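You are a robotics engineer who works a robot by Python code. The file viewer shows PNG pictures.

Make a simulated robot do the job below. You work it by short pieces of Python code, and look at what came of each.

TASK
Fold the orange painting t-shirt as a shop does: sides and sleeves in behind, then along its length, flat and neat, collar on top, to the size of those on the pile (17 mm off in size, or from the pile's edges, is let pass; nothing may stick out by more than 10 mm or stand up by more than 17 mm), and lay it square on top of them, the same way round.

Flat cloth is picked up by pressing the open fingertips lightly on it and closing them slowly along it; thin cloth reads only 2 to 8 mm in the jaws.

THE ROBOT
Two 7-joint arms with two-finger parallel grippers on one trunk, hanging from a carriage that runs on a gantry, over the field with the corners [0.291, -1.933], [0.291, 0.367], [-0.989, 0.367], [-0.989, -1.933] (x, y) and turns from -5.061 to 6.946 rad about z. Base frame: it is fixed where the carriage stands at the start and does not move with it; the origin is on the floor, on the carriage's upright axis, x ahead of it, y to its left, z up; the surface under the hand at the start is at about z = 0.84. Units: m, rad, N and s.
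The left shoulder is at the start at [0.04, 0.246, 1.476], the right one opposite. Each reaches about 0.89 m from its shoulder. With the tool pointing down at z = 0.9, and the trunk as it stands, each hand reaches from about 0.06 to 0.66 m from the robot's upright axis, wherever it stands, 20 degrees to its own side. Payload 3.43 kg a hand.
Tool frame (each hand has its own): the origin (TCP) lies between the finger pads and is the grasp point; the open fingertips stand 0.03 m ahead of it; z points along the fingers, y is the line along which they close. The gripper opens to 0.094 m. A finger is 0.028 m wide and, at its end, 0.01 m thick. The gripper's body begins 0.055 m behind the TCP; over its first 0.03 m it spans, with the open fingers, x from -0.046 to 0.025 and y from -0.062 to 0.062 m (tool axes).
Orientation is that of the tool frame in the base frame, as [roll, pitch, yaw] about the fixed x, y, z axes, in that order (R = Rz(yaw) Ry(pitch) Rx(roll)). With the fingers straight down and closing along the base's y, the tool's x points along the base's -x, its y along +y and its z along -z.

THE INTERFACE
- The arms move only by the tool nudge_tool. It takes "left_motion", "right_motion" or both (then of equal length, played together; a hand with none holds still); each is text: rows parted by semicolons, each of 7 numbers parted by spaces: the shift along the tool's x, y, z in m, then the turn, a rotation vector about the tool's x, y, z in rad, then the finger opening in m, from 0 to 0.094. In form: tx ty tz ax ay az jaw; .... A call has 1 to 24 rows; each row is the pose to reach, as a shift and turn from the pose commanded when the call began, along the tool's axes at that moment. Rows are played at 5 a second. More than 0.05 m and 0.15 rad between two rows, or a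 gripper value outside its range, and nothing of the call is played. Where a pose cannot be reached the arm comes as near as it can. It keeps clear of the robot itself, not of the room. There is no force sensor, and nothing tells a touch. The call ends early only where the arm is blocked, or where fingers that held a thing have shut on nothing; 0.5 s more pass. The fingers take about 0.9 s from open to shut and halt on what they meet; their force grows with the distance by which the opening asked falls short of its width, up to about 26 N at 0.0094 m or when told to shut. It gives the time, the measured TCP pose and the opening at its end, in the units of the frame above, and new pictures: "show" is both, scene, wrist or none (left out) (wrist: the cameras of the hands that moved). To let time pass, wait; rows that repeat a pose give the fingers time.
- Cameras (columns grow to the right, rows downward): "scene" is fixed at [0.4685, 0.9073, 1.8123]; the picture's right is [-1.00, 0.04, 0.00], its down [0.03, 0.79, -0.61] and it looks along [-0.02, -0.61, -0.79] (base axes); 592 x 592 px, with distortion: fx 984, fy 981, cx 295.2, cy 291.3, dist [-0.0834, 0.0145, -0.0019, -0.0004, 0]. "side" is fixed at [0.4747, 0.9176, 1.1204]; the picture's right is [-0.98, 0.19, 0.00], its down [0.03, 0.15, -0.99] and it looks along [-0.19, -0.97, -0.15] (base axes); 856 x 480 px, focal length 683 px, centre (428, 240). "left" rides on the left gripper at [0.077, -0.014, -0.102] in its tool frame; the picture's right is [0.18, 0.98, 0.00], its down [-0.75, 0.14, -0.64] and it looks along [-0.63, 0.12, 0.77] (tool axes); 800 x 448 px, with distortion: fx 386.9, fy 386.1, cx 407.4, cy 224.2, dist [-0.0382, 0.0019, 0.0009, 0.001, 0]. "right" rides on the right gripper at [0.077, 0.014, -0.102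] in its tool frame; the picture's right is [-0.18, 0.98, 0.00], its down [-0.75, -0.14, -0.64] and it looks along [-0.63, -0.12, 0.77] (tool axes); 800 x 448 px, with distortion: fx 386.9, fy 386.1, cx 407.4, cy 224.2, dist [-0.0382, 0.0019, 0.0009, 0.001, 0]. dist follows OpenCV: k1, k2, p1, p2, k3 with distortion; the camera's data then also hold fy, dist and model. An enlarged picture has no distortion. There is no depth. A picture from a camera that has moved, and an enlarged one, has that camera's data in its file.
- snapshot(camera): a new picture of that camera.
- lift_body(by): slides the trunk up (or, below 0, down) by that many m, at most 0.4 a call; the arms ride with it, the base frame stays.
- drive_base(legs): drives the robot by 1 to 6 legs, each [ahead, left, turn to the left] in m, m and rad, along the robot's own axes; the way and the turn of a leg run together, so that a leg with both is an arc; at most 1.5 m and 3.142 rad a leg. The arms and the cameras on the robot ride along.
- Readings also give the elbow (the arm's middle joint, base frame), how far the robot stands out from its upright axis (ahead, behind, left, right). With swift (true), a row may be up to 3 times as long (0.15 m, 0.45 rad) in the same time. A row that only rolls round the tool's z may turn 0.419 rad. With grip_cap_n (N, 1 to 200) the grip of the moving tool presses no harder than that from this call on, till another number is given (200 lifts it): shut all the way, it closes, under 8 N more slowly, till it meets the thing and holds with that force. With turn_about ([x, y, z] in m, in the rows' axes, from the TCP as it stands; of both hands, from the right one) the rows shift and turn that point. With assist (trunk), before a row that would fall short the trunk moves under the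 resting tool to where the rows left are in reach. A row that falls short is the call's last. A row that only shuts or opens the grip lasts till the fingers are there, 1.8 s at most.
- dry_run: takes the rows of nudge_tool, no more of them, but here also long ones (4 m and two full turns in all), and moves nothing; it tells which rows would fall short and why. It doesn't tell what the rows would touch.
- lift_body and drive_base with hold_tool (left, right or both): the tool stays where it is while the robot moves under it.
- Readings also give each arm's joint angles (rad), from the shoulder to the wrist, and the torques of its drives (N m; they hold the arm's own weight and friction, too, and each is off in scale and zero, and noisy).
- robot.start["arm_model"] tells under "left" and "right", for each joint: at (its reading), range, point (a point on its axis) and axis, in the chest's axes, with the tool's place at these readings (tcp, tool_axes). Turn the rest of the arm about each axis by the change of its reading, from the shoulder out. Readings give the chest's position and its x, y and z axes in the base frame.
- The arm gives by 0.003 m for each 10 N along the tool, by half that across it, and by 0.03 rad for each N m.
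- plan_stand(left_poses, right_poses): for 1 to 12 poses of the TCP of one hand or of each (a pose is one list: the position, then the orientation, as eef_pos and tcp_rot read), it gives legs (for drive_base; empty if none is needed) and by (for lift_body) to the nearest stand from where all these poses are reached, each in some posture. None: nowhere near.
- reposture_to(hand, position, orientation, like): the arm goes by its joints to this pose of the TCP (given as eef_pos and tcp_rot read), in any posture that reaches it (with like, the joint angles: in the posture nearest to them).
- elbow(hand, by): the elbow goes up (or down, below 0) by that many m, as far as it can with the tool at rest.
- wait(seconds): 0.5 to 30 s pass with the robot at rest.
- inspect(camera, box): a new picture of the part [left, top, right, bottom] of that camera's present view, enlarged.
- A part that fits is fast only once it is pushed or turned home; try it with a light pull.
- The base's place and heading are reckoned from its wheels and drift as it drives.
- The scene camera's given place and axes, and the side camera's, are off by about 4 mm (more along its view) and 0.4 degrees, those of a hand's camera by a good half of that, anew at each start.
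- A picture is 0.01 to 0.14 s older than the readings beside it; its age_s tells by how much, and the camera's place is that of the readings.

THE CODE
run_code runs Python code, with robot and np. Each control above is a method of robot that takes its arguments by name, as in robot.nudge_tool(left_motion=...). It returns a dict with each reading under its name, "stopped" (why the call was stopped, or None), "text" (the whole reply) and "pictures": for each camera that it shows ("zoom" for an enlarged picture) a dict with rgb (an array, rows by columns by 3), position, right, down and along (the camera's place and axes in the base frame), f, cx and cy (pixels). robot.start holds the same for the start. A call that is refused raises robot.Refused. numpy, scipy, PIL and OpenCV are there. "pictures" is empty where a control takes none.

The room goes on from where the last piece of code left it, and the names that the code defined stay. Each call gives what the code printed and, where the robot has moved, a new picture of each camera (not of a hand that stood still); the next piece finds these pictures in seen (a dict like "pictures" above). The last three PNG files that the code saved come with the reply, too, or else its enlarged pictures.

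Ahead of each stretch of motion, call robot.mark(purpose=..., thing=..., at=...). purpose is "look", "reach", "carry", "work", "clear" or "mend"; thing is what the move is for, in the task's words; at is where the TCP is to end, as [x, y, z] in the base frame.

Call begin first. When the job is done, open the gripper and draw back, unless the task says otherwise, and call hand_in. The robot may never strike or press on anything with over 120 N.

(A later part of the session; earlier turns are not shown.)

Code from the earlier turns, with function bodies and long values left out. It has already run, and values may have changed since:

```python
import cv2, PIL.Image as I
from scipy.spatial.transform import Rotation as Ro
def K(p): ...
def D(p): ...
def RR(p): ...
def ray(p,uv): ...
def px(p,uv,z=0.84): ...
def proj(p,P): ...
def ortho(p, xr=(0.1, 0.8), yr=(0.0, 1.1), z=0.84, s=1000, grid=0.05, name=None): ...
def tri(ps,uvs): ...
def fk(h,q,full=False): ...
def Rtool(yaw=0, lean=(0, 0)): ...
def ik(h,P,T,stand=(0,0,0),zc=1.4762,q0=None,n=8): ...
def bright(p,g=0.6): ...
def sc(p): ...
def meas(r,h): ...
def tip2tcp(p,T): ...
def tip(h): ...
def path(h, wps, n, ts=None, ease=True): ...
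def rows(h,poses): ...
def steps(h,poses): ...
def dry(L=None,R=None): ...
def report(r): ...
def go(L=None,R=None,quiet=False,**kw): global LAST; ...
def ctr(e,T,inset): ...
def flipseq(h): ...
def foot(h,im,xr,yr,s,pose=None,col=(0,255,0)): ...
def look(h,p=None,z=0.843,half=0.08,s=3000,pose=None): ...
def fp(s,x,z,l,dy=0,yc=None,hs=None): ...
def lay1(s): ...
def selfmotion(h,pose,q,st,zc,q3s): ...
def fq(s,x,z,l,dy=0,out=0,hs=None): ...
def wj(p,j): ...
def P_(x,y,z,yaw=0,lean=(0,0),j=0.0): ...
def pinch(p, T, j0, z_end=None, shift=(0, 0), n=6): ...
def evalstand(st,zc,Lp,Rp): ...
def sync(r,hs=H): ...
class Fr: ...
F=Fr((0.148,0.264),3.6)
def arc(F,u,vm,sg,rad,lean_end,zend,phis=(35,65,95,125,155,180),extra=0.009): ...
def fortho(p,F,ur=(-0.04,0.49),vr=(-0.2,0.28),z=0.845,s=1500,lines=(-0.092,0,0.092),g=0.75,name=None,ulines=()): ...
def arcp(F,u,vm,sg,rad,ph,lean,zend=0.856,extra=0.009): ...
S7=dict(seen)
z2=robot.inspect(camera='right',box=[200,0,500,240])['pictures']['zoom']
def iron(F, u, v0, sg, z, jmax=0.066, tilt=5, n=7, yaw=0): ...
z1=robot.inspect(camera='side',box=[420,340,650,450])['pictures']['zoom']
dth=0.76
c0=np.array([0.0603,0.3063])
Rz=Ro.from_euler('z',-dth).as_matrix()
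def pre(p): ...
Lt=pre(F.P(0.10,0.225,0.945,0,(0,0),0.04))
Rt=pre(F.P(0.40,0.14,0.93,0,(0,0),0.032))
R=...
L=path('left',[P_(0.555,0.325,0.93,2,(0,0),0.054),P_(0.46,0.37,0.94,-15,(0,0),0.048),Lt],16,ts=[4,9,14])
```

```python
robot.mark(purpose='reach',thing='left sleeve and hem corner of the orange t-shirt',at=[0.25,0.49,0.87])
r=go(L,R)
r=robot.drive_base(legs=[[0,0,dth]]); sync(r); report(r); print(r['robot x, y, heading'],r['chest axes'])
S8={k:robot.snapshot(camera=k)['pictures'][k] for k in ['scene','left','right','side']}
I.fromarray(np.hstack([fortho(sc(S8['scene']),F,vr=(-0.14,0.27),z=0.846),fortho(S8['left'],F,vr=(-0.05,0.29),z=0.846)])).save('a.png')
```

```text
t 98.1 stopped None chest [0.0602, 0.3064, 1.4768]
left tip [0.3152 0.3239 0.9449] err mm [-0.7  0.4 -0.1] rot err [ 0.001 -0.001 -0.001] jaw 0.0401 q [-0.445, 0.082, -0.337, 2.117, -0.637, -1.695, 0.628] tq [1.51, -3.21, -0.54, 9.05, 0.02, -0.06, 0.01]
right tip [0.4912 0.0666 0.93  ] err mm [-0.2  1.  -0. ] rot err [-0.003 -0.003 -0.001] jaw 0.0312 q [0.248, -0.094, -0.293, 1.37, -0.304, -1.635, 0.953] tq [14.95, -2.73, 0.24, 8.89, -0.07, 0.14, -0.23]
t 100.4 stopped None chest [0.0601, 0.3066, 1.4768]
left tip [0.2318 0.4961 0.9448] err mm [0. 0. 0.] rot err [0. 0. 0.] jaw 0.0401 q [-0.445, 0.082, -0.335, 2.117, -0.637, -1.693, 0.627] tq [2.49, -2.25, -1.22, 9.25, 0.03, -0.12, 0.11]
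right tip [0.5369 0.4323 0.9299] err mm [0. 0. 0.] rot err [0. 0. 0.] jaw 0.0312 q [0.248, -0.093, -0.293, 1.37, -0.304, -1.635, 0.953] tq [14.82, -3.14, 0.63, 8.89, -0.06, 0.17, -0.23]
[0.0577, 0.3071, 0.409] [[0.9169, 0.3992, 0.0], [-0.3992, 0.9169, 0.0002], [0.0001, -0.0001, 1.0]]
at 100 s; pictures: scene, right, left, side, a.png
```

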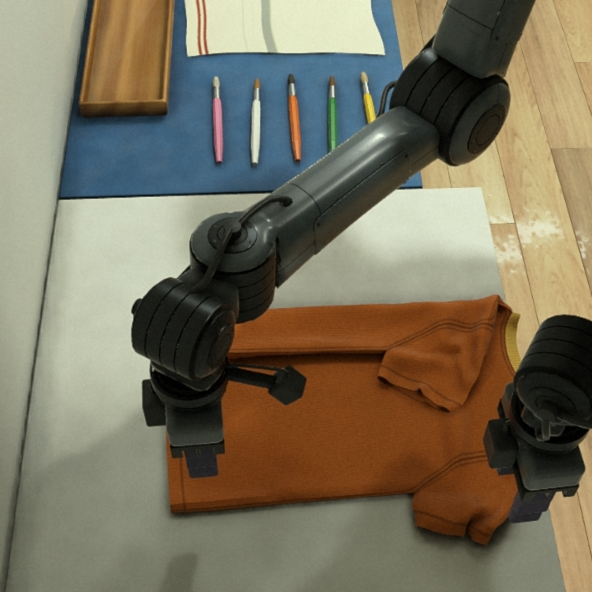

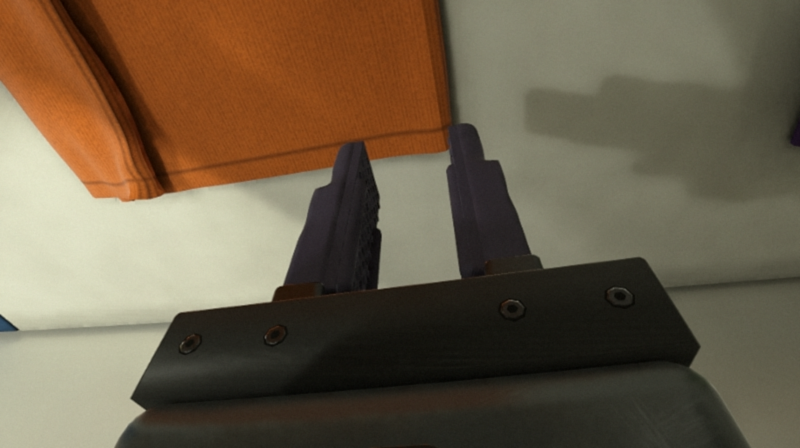

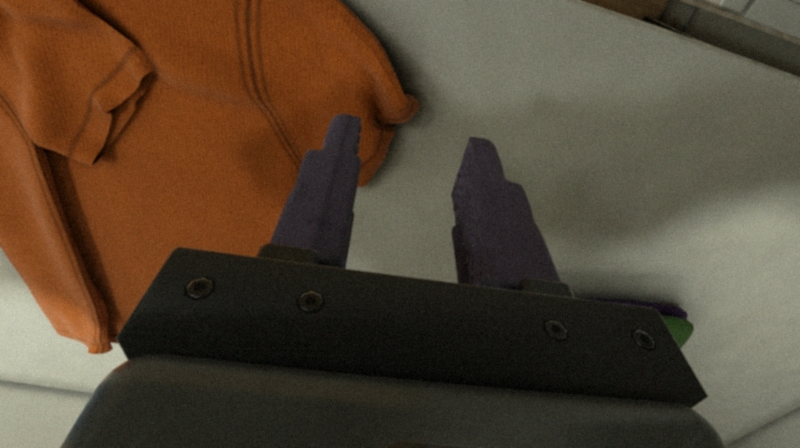

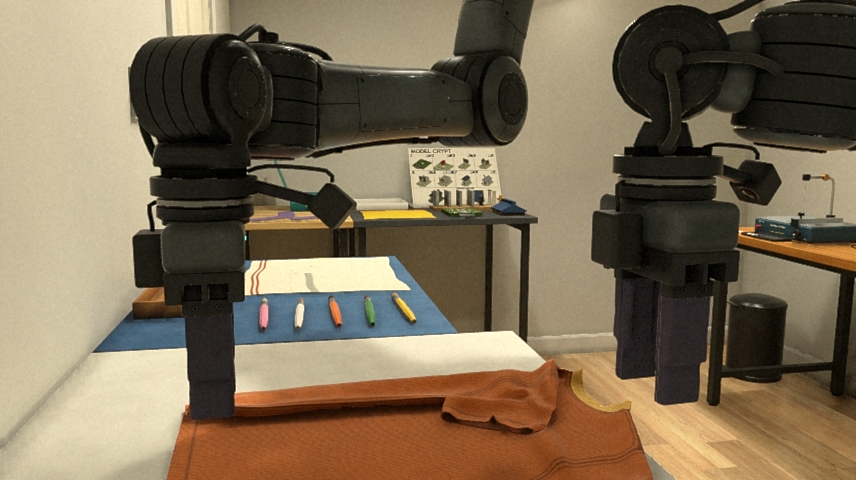

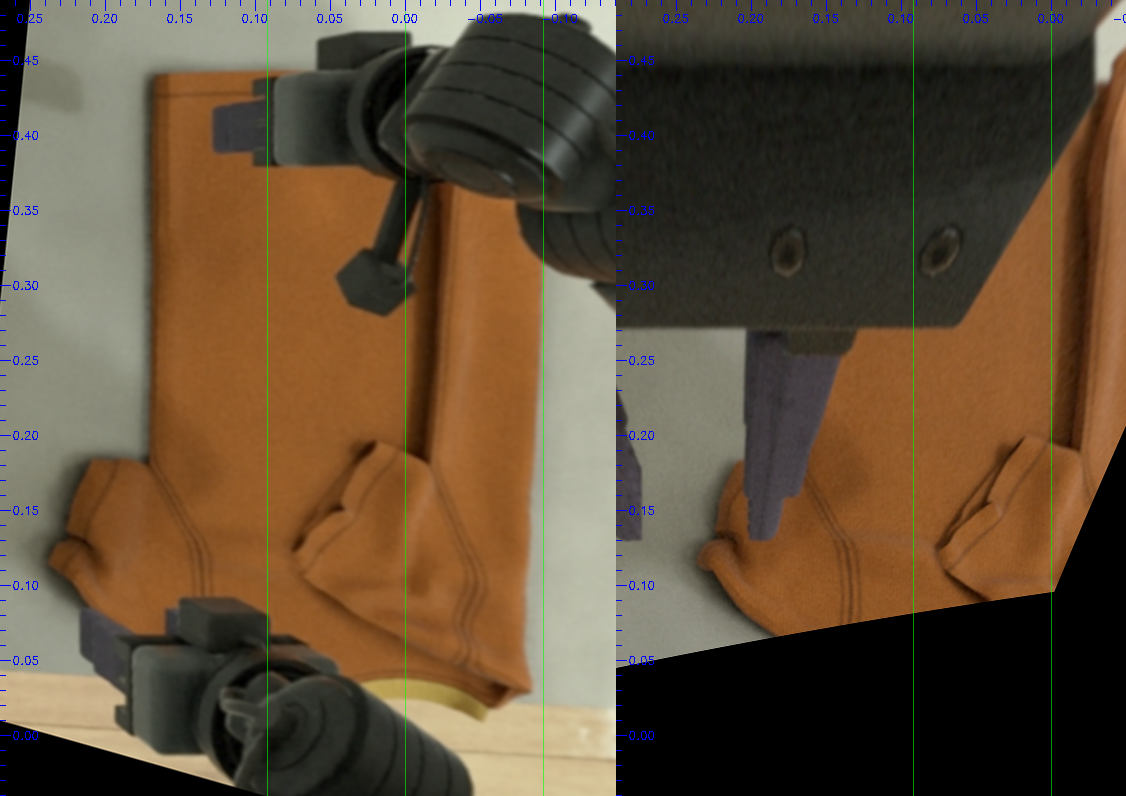

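```python
z1=robot.inspect(camera='scene',box=[430,480,520,560])['pictures']['zoom']
z2=robot.inspect(camera='left',box=[320,50,460,170])['pictures']['zoom']
I.fromarray(bright(z1,0.6)['rgb']).save('a.png');I.fromarray(bright(z2,0.6)['rgb']).save('b.png')
I.fromarray(fortho(S8['right'],F,ur=(0.3,0.49),vr=(-0.12,0.22),z=0.845,s=2500)).save('c.png')
```

```text
at 100 s; pictures: a.png, b.png, c.png
```

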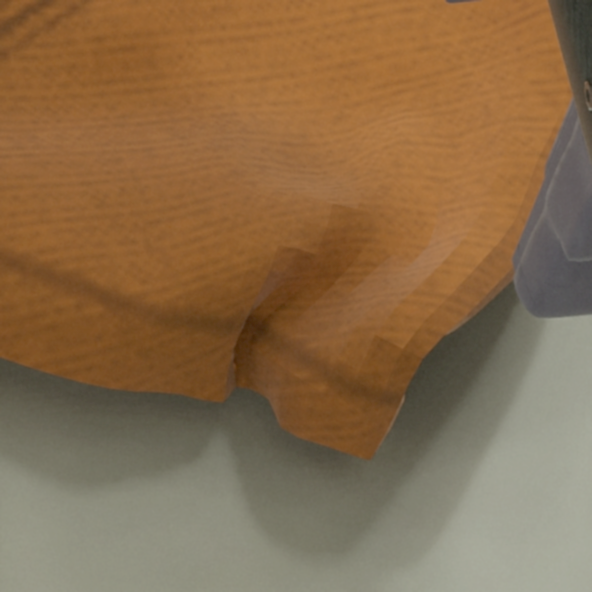

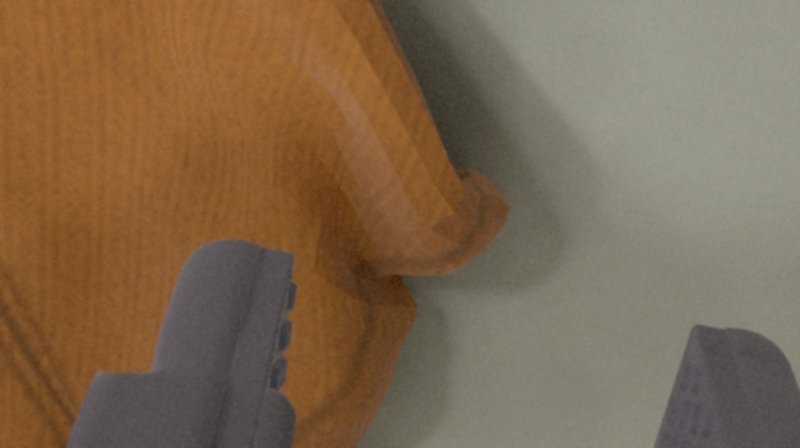

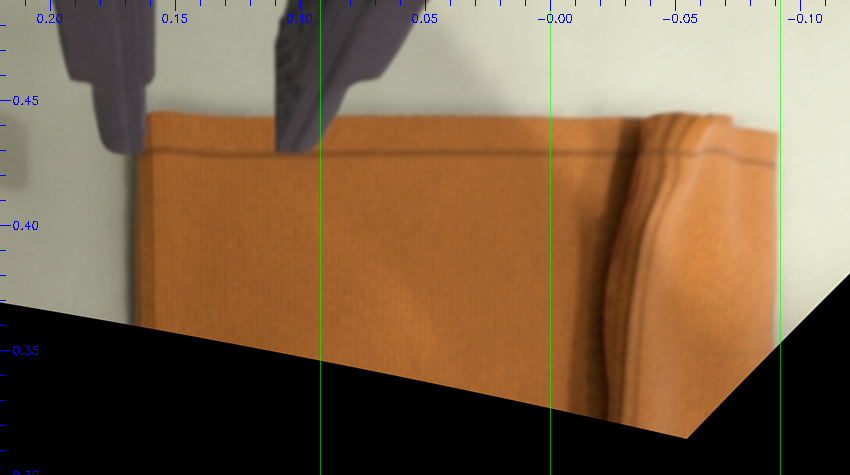

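```python
for nm,a,b in [('tip',(372,458),(508,205)),('pleat',(232,398),(416,312)),('arch',(425,360),(462,205))]:
    P,e=tri([sc(z1),z2],[a,b]); print(nm,P.round(4),F.uv(P).round(3),np.round(e,4))
L=path('left',[F.P(0.112,0.217,0.88,0,(0,0),0.036),F.P(0.113,0.217,0.8395,0,(0,0),0.036)],8)
R=path('right',[F.P(0.425,0.144,0.875,0,(0,0),0.028),F.P(0.427,0.144,0.8395,0,(0,0),0.028)],8)
dry(L,R)
r=go(L,R)
```

```text
tip [0.2476 0.508  0.8449] [0.115 0.237] [0.001 0.001]
pleat [0.2692 0.4975 0.8474] [0.136 0.225] [0.0015 0.0015]
arch [0.2413 0.4991 0.8639] [0.108 0.229] [0.0019 0.0019]
left max step [0.018 0.001]
right max step [0.016 0.002]
every row is in reach
t 102.6 stopped None chest [0.0603, 0.3065, 1.4769]
left tip [0.248  0.4866 0.8422] err mm [ 0.8 -0.9  2.7] rot err [-0.006 -0.     0.002] jaw 0.0331 q [-0.237, 0.267, -0.583, 1.766, -0.536, -1.393, 0.813] tq [3.28, 0.91, 0.73, 6.02, 0.23, 0.1, 0.11]
right tip [0.566  0.4343 0.8421] err mm [ 0.8 -0.   2.6] rot err [-0.005 -0.002 -0.003] jaw 0.0281 q [0.394, -0.079, -0.342, 0.937, -0.234, -1.332, 0.923] tq [14.8, -1.75, 0.62, 6.21, 0.02, 0.48, -0.22]
at 103 s; pictures: scene, right, left, side
```

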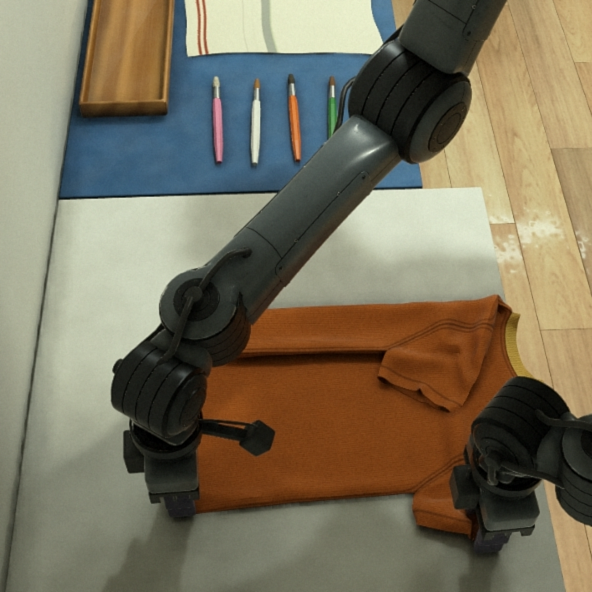

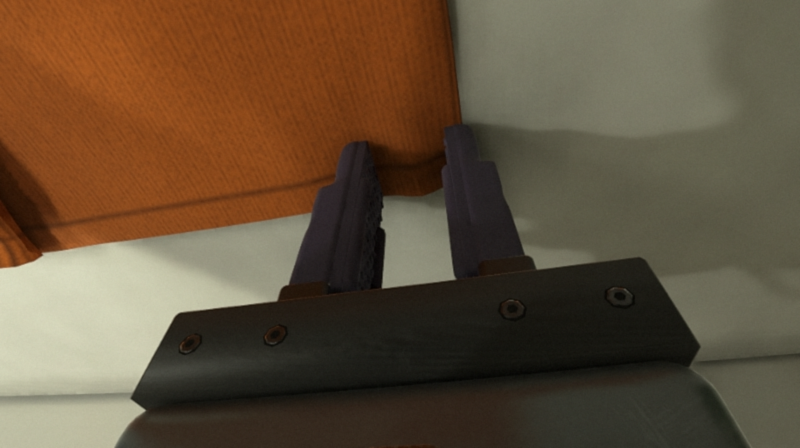

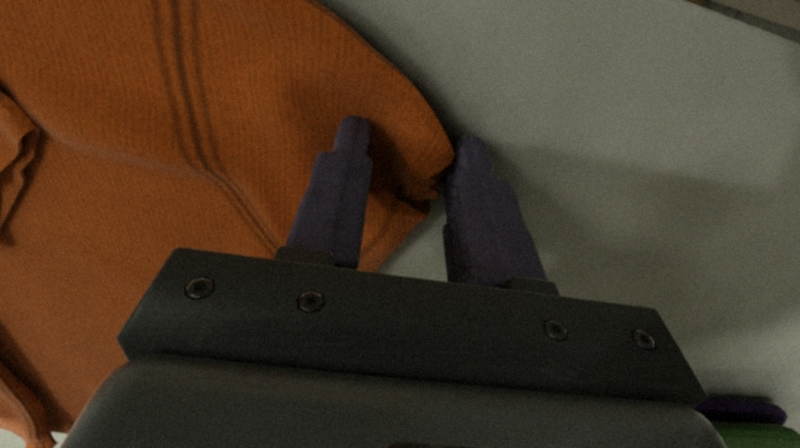

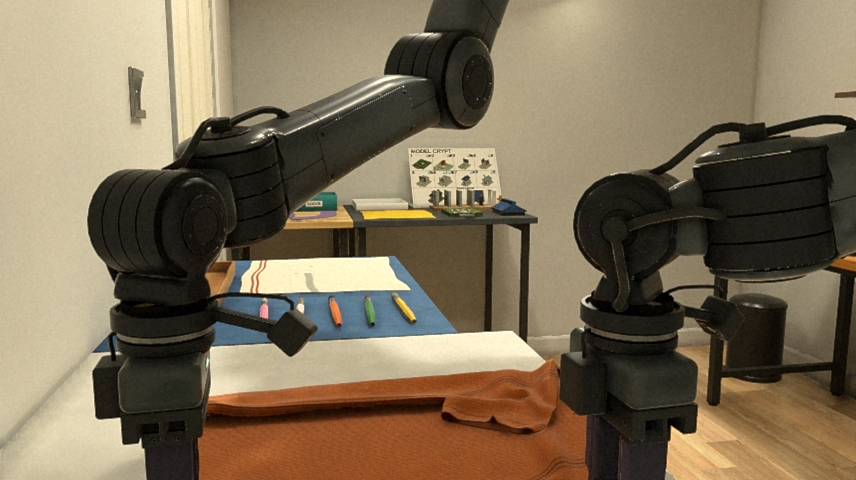

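```python
L=pinch(L[-1][0],L[-1][1],0.034,shift=-F.n*0.011,n=5); R=pinch(R[-1][0],R[-1][1],0.028,shift=-F.n*0.012,n=5)
r=go(L,R,show='both'); pc=r['pictures']
I.fromarray(fortho(sc(pc['scene']),F,vr=(-0.14,0.27),z=0.845)).save('a.png')
print(F.uv(tip('left')),F.uv(tip('right')))
```

```text
t 105.1 stopped None chest [0.0604, 0.3068, 1.4768]
left tip [0.2488 0.4777 0.8424] err mm [0.9 0.9 2.1] rot err [ 0.002 -0.005  0.004] jaw 0.0046 q [-0.22, 0.278, -0.637, 1.765, -0.504, -1.396, 0.836] tq [3.06, -1.55, 0.27, 6.95, -0.1, 0.15, 0.05]
right tip [0.5676 0.4235 0.8425] err mm [1.7 0.7 2.2] rot err [0.006 0.    0.004] jaw 0.0025 q [0.367, -0.063, -0.312, 0.981, -0.257, -1.339, 0.909] tq [14.55, -0.76, 0.8, 6.1, 0.07, -0.17, -0.2]
[0.113 0.206] [0.427 0.132]
at 105 s; pictures: scene, right, left, side, a.png
```

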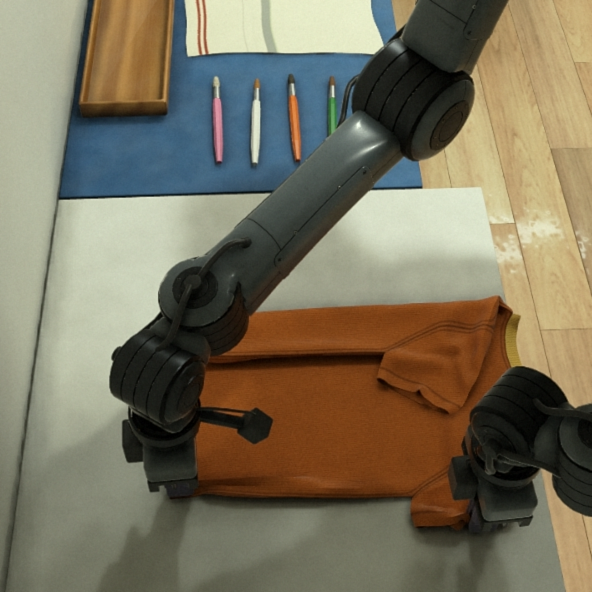

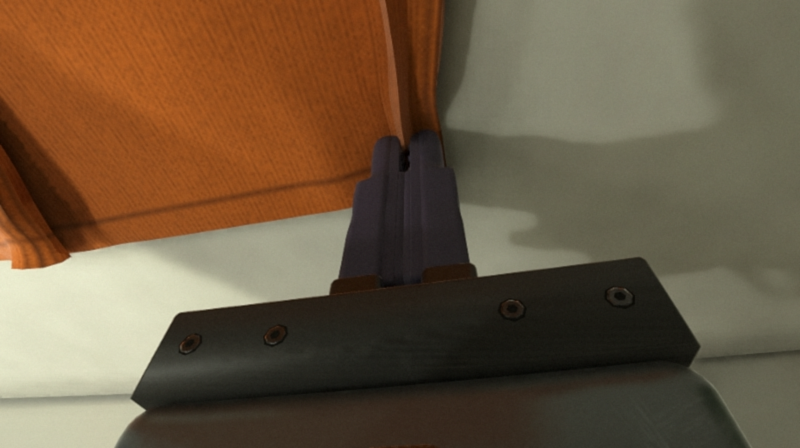

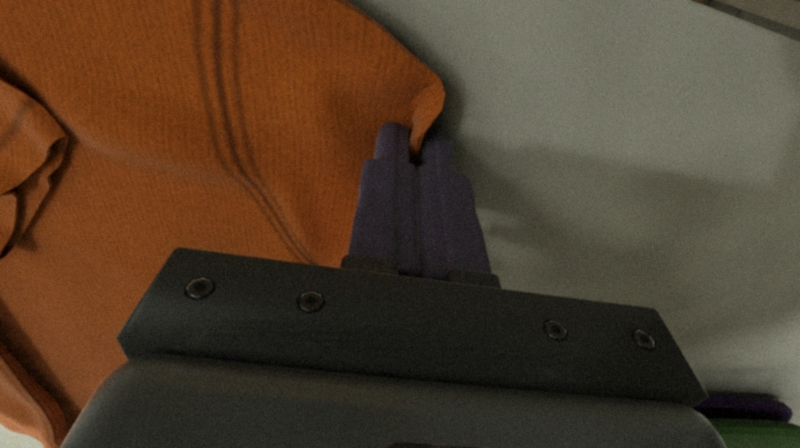

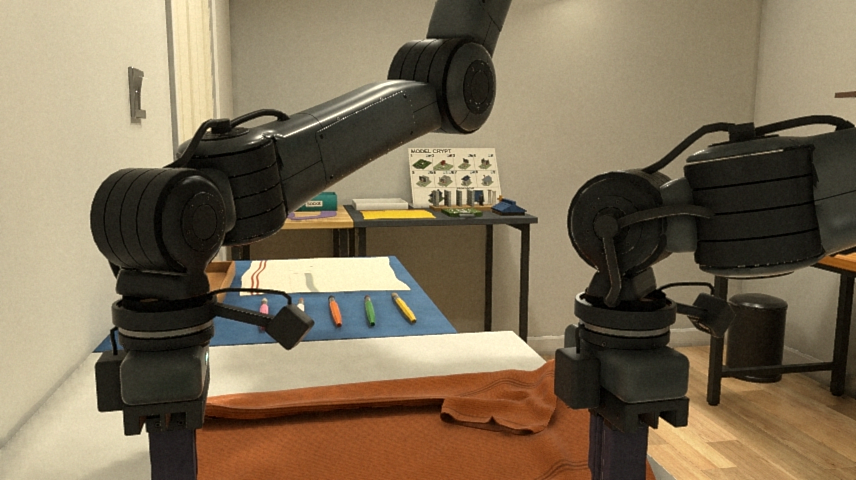

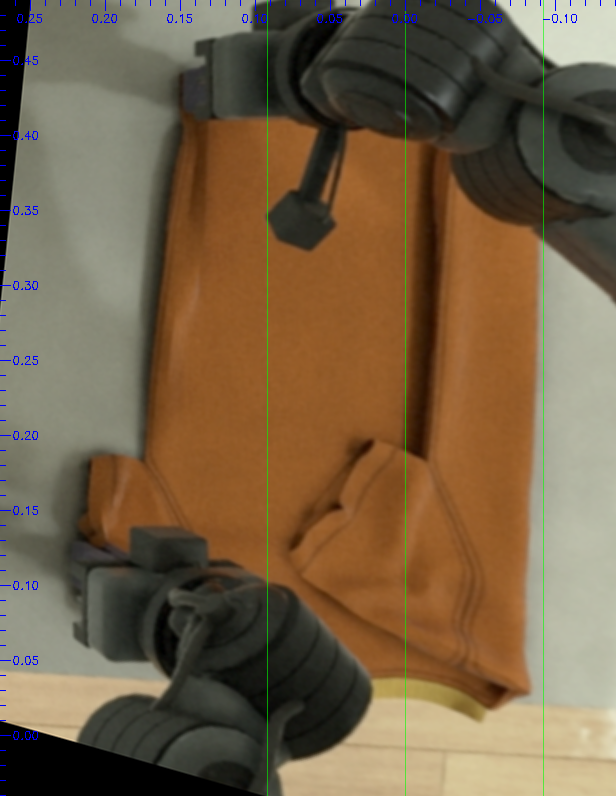

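```python
z1=robot.inspect(camera='right',box=[330,40,500,200])['pictures']['zoom']
z2=robot.inspect(camera='scene',box=[140,460,230,520])['pictures']['zoom']
I.fromarray(bright(z1,0.6)['rgb']).save('a.png');I.fromarray(bright(z2,0.6)['rgb']).save('b.png')
```

```text
at 105 s; pictures: a.png, b.png
```

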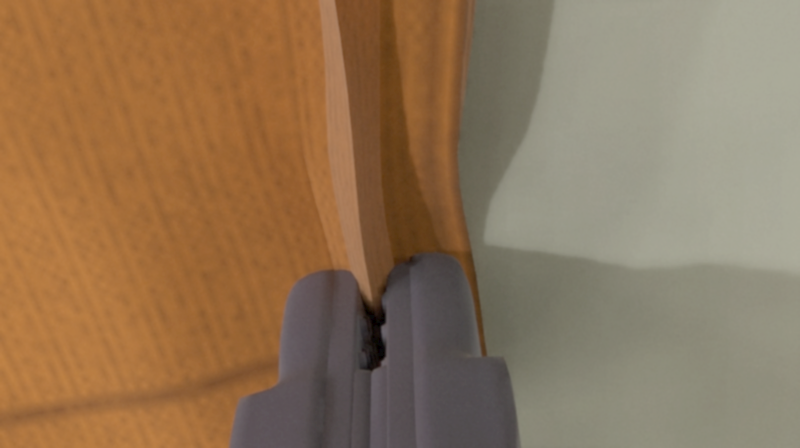

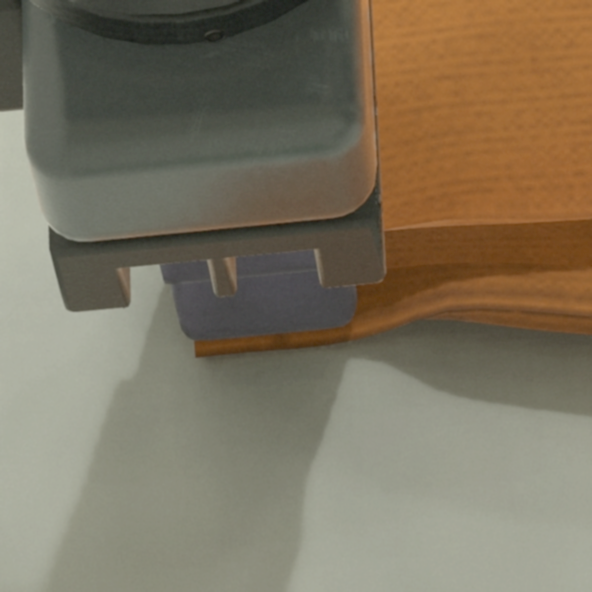

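```python
phis=(35,65,95,125,155,180)
L=path('left',arc(F,0.115,0.0985,1,0.109,15,0.864,extra=0.007),21,ts=phis); R=path('right',arc(F,0.428,0.095,1,0.037,25,0.856),21,ts=phis)
dry(L,R)
robot.mark(purpose='work',thing='left side and sleeve of the orange t-shirt',at=list(tip2tcp(L[-1][0],L[-1][1])))
r=go(L,R,show='both'); pc=r['pictures']
I.fromarray(np.hstack([fortho(sc(pc['scene']),F,vr=(-0.14,0.2),z=0.848),fortho(pc['left'],F,vr=(-0.11,0.14),z=0.848),fortho(pc['right'],F,vr=(-0.11,0.14),z=0.848)])).save('a.png')
```

```text
left max step [0.023 0.025]
right max step [0.009 0.042]
left hand would fall short: row 15 (row 15: the arm would meet the other arm; short by 0.016 m and 0.017 rad; another posture of the arm reaches the last pose; with assist the robot looks for a place from which the rows are in reach)
t 109.1 stopped None chest [0.0602, 0.3065, 1.4769]
left tip [0.2613 0.2994 0.9365] err mm [-2.3 42.  73.2] rot err [-0.113 -0.005 -0.001] jaw 0.0044 q [-0.021, -0.012, -1.107, 1.702, -0.511, -1.84, 1.26] tq [4.86, -11.14, -0.32, 9.75, -0.05, -0.12, 0.03]
right tip [0.5703 0.3577 0.8778] err mm [-1.5 13.2 23.4] rot err [-0.151 -0.01  -0.   ] jaw 0.0025 q [0.206, -0.007, 0.108, 1.264, -0.97, -1.271, 1.199] tq [15.32, 1.32, -0.01, 8.0, -0.05, 0.31, -0.14]
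time: 109.1
left_eef_pos: [0.2616, 0.295, 0.9662]
left_tcp_rot: [2.993, -0.002, -3.08]
left_grip_width: 0.0044
left_joint angles: [-0.021, -0.012, -1.107, 1.702, -0.511, -1.84, 1.26]
left_joint torques: [4.86, -11.14, -0.32, 9.75, -0.05, -0.12, 0.03]
left_elbow: [0.018, 0.522, 1.138]
left hand out of reach, approached as far as the arm can: row 15 (row 15: the arm would meet the other arm; short by 0.016 m and 0.017 rad)
right_eef_pos: [0.5708, 0.3493, 0.9066]
right_tcp_rot: [2.857, 0.0, -3.079]
right_grip_width: 0.0025
right_joint angles: [0.206, -0.007, 0.108, 1.264, -0.97, -1.271, 1.199]
right_joint torques: [15.32, 1.32, -0.01, 8.0, -0.05, 0.31, -0.14]
right_elbow: [0.287, 0.136, 1.152]
left joints allow a turn about the tool's z of: [0.873, -2.793]
right joints allow a turn about the tool's z of: [0.873, -5.934]
trunk travel left (down, up): [-0.71, 0.071]
robot x, y, heading: [0.0577, 0.3071, 0.409]
stands out: [0.53, 0.09, 0.31, 0.33]
chest position: [0.0602, 0.3065, 1.4769]
chest axes: [[0.917, 0.3989, 0.0], [-0.3989, 0.917, 0.0001], [0.0, -0.0001, 1.0]]
at 109 s; pictures: scene, right, left, side, a.png
```

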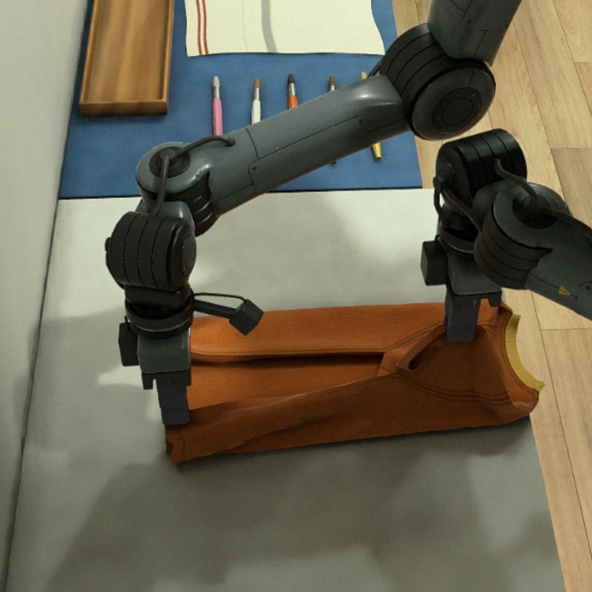

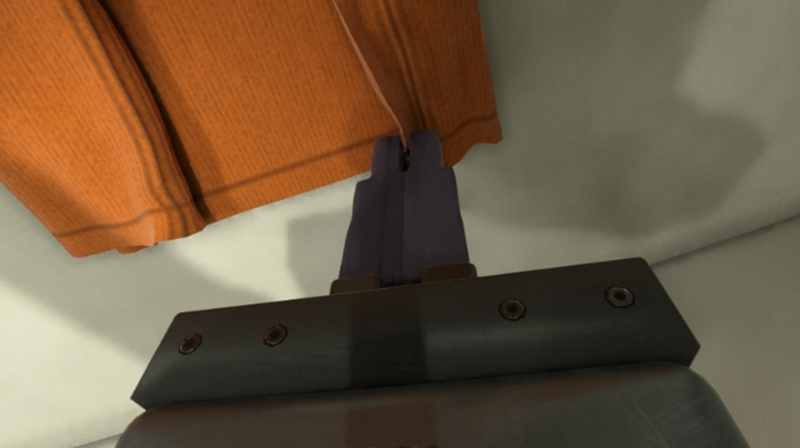

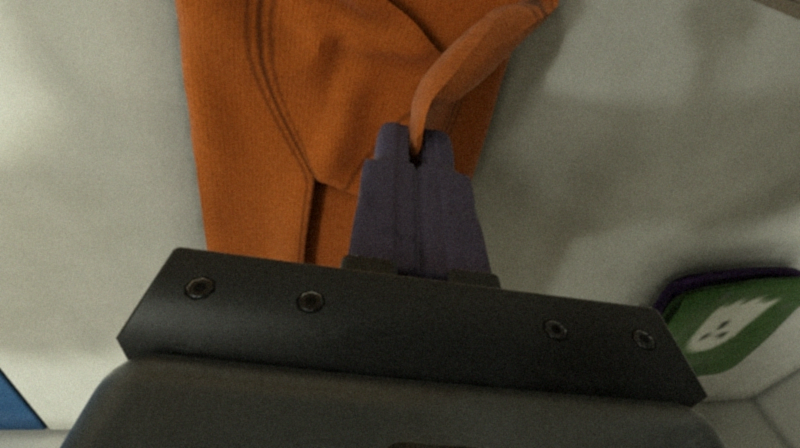

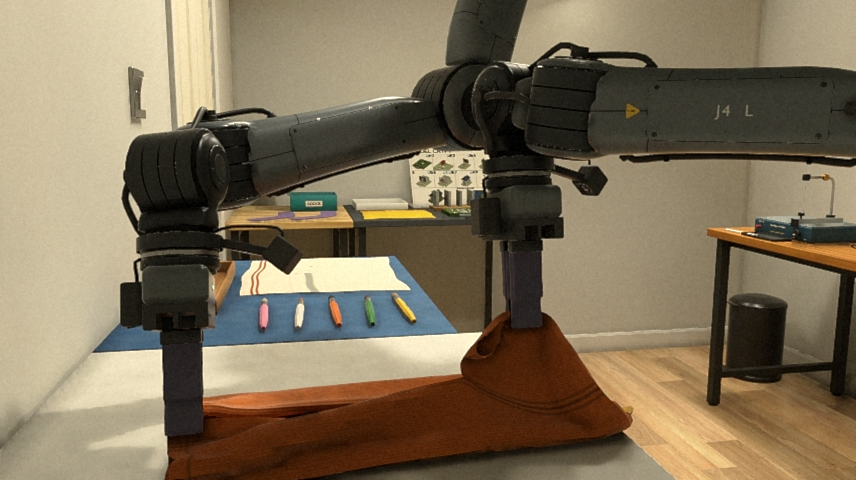

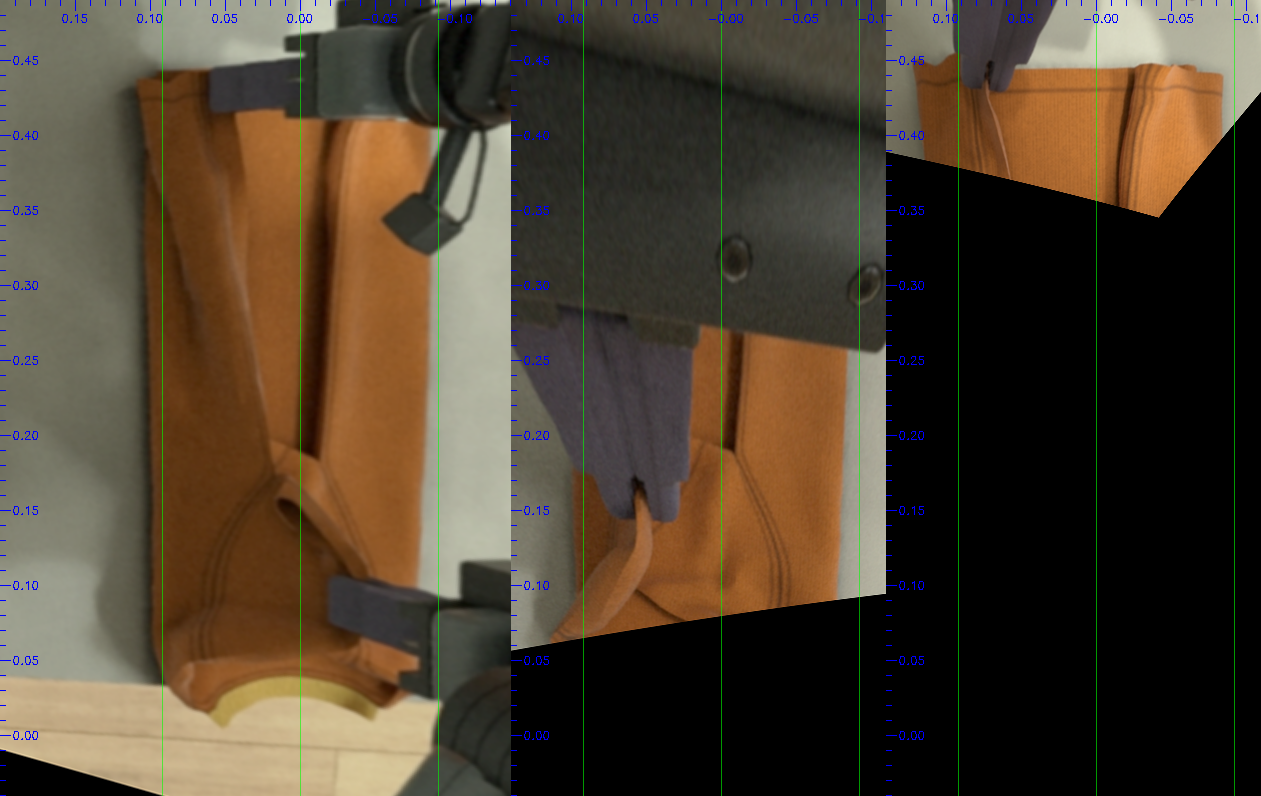

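```python
sync(r); print(F.uv(tip('left')),F.uv(tip('right')))
def ok(L=None,R=None):
    kw={}
    for h,ps in (('left',L),('right',R)):
        if ps:
            kw[h+'_motion']=rows(h,ps); s=steps(h,ps); print(h,'max step',np.round(s,3))
    t=robot.dry_run(**kw)['text']; print(t); return t.startswith('every row')
for ll,rl in [(0,20),(5,15),(0,10)]:
    L=path('left',[arcp(F,0.115,0.100,1,0.109,155,ll,0.864,0.007),arcp(F,0.115,0.100,1,0.109,180,ll,0.864)],9)
    R=path('right',[F.P(0.428,0.055,0.870,0,(0,rl)),F.P(0.428,0.036,0.858,0,(0,rl))],9)
    print(ll,rl,ok(L,R))
```

```text
[0.11526851 0.02824729] [0.42732375 0.06700684]
left max step [0.012 0.038]
right max step [0.006 0.019]
every row is in reach
0 20 True
left max step [0.012 0.017]
right max step [0.005 0.007]
every row is in reach
5 15 True
left max step [0.012 0.038]
right max step [0.007 0.026]
every row is in reach
0 10 True
at 109 s; pictures: scene, side
```

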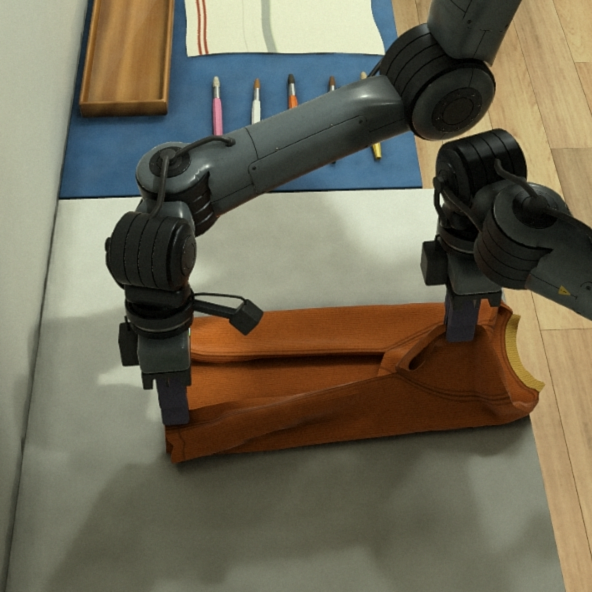

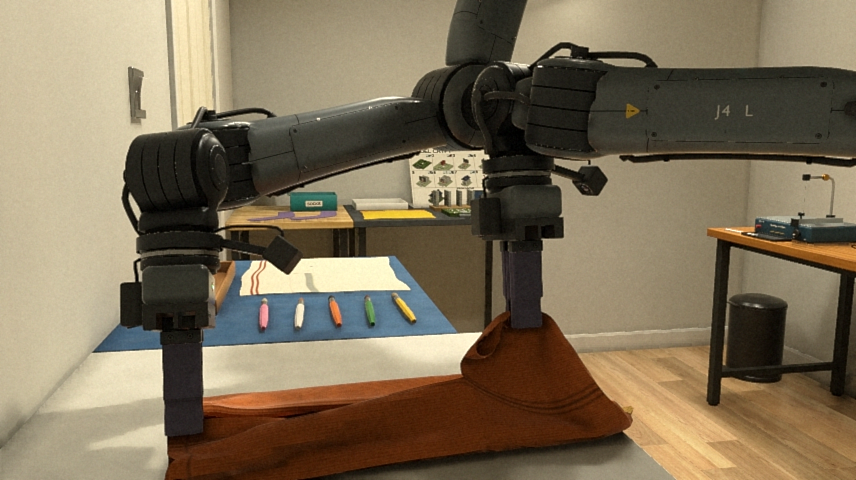

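```python
L=path('left',[arcp(F,0.115,0.100,1,0.109,155,4,0.864,0.007),arcp(F,0.115,0.100,1,0.109,180,4,0.864)],9)
R=path('right',[F.P(0.428,0.055,0.870,0,(0,18)),F.P(0.428,0.036,0.858,0,(0,20))],9)
if ok(L,R):
    r=go(L,R,show='both'); pc=r['pictures']
    I.fromarray(np.hstack([fortho(sc(pc['scene']),F,vr=(-0.14,0.2),z=0.848),fortho(pc['left'],F,vr=(-0.11,0.14),z=0.848),fortho(pc['right'],F,vr=(-0.11,0.14),z=0.848)])).save('a.png')
```

```text
left max step [0.012 0.021]
right max step [0.006 0.01 ]
every row is in reach
t 111.8 stopped None chest [0.0602, 0.3065, 1.4767]
left tip [0.2638 0.2627 0.8642] err mm [0.4 0.3 0.2] rot err [ 0.004 -0.002  0.004] jaw 0.0044 q [0.072, -0.038, -1.229, 1.442, -0.45, -1.557, 1.332] tq [5.63, -12.11, 0.56, 9.57, -0.11, -0.14, 0.05]
right tip [0.5731 0.3267 0.8582] err mm [ 0.2 -0.2  0.2] rot err [ 0.002 -0.002  0.002] jaw 0.0025 q [0.183, 0.047, 0.168, 1.218, -1.026, -1.147, 1.169] tq [14.73, 3.31, 0.46, 7.85, -0.12, 0.39, -0.19]
at 112 s; pictures: scene, right, left, side, a.png
```

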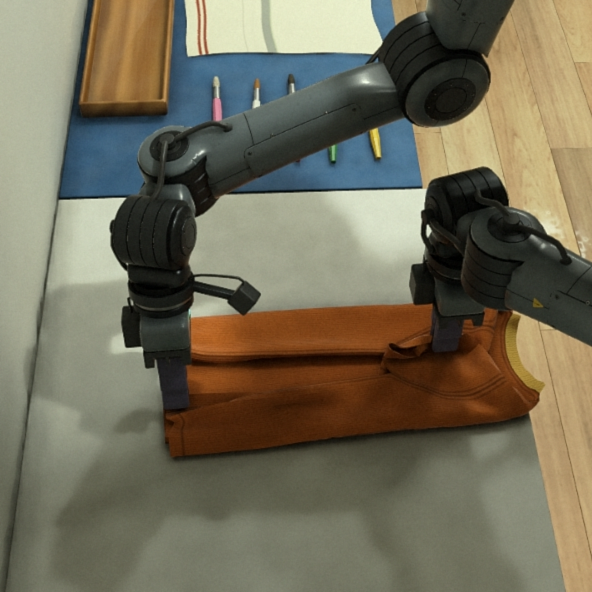

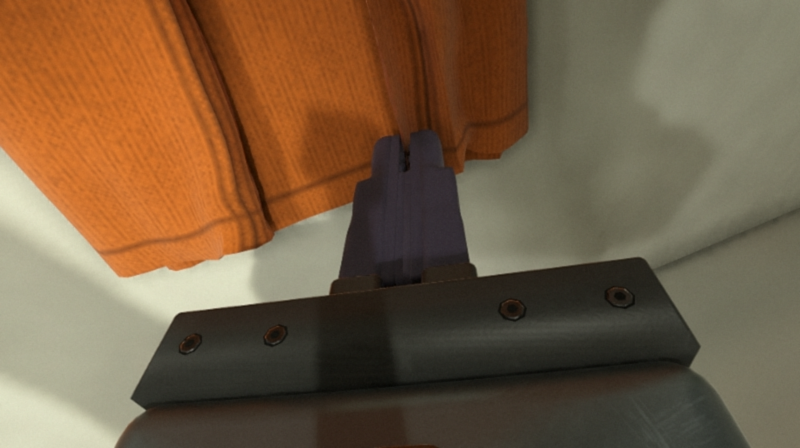

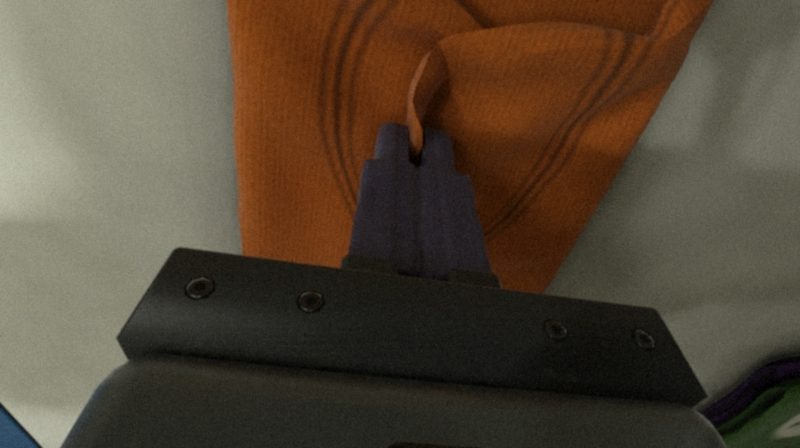

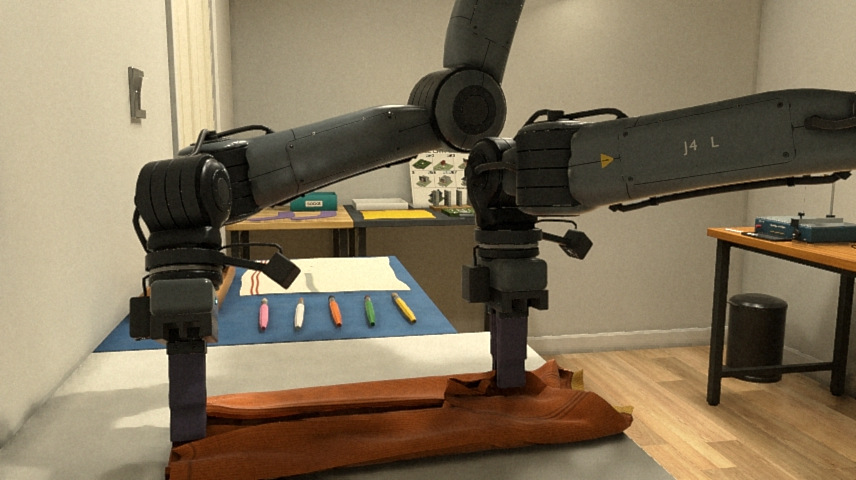

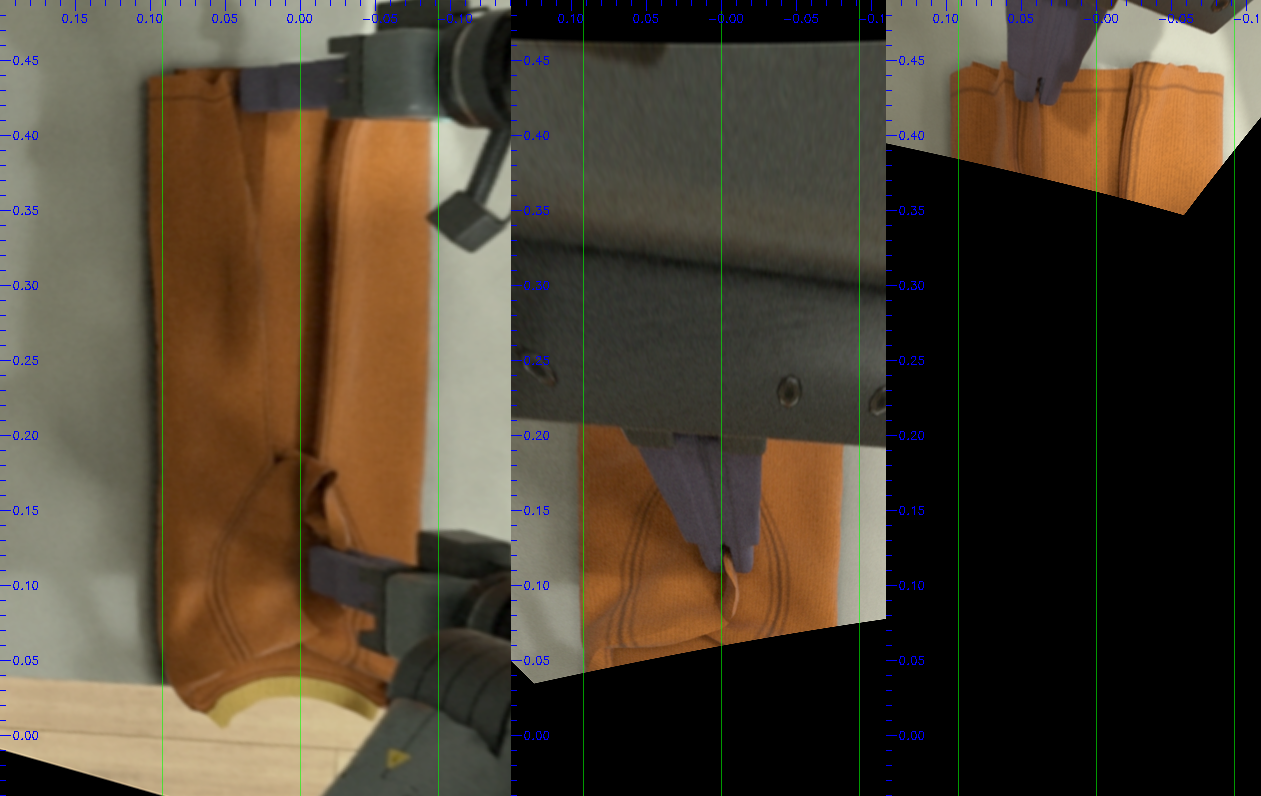

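```python
R=[F.P(0.428,0.032,0.856,0,(0,20),0),F.P(0.428,0.029,0.854,0,(0,16),0),F.P(0.428,0.027,0.853,0,(0,11),0.014),F.P(0.428,0.021,0.852,0,(0,6),0.026),F.P(0.428,0.012,0.852,0,(0,2),0.034),F.P(0.428,0.002,0.853,0,(0,0),0.036),F.P(0.428,-0.003,0.864,0,(0,0),0.036),F.P(0.426,0.0,0.885,0,(0,0),0.036),F.P(0.424,0.006,0.905,0,(0,0),0.036)]
L=[F.P(0.115,-0.009,0.861,0,(0,4),0),F.P(0.115,-0.010,0.859,0,(0,4),0),F.P(0.115,-0.013,0.858,0,(0,3),0.014),F.P(0.115,-0.020,0.858,0,(0,2),0.028),F.P(0.115,-0.028,0.858,0,(0,0),0.040),F.P(0.115,-0.033,0.860,0,(0,0),0.044),F.P(0.115,-0.033,0.872,0,(0,0),0.044),F.P(0.113,-0.026,0.890,0,(0,0),0.044),F.P(0.110,-0.012,0.905,0,(0,0),0.044)]
if ok(L,R):
    robot.mark(purpose='clear',thing='left side and sleeve of the orange t-shirt',at=list(tip2tcp(L[-1][0],L[-1][1])))
    r=go(L,R,show='both'); pc=r['pictures']
    I.fromarray(np.hstack([fortho(sc(pc['scene']),F,vr=(-0.14,0.2),z=0.848),fortho(pc['left'],F,vr=(-0.11,0.14),z=0.852),fortho(pc['right'],F,vr=(-0.11,0.14),z=0.848)])).save('a.png')
```

```text
left max step [0.021 0.035]
right max step [0.021 0.087]
every row is in reach
t 114.3 stopped None chest [0.0602, 0.3065, 1.4767]
left tip [0.2582 0.2603 0.9044] err mm [-0.4  1.2 -0.6] rot err [ 0.006 -0.003  0.002] jaw 0.0443 q [-0.017, -0.012, -1.138, 1.616, -0.483, -1.627, 1.276] tq [5.52, -11.47, -0.53, 9.33, 0.06, -0.02, 0.07]
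right tip [0.5716 0.2967 0.9047] err mm [ 0.7 -0.  -0.3] rot err [ 0.002 -0.005 -0.   ] jaw 0.0372 q [0.176, -0.003, 0.091, 1.414, -0.946, -1.593, 1.204] tq [14.17, 1.72, 0.0, 8.16, 0.05, 0.04, -0.2]
at 114 s; pictures: scene, right, left, side, a.png
```

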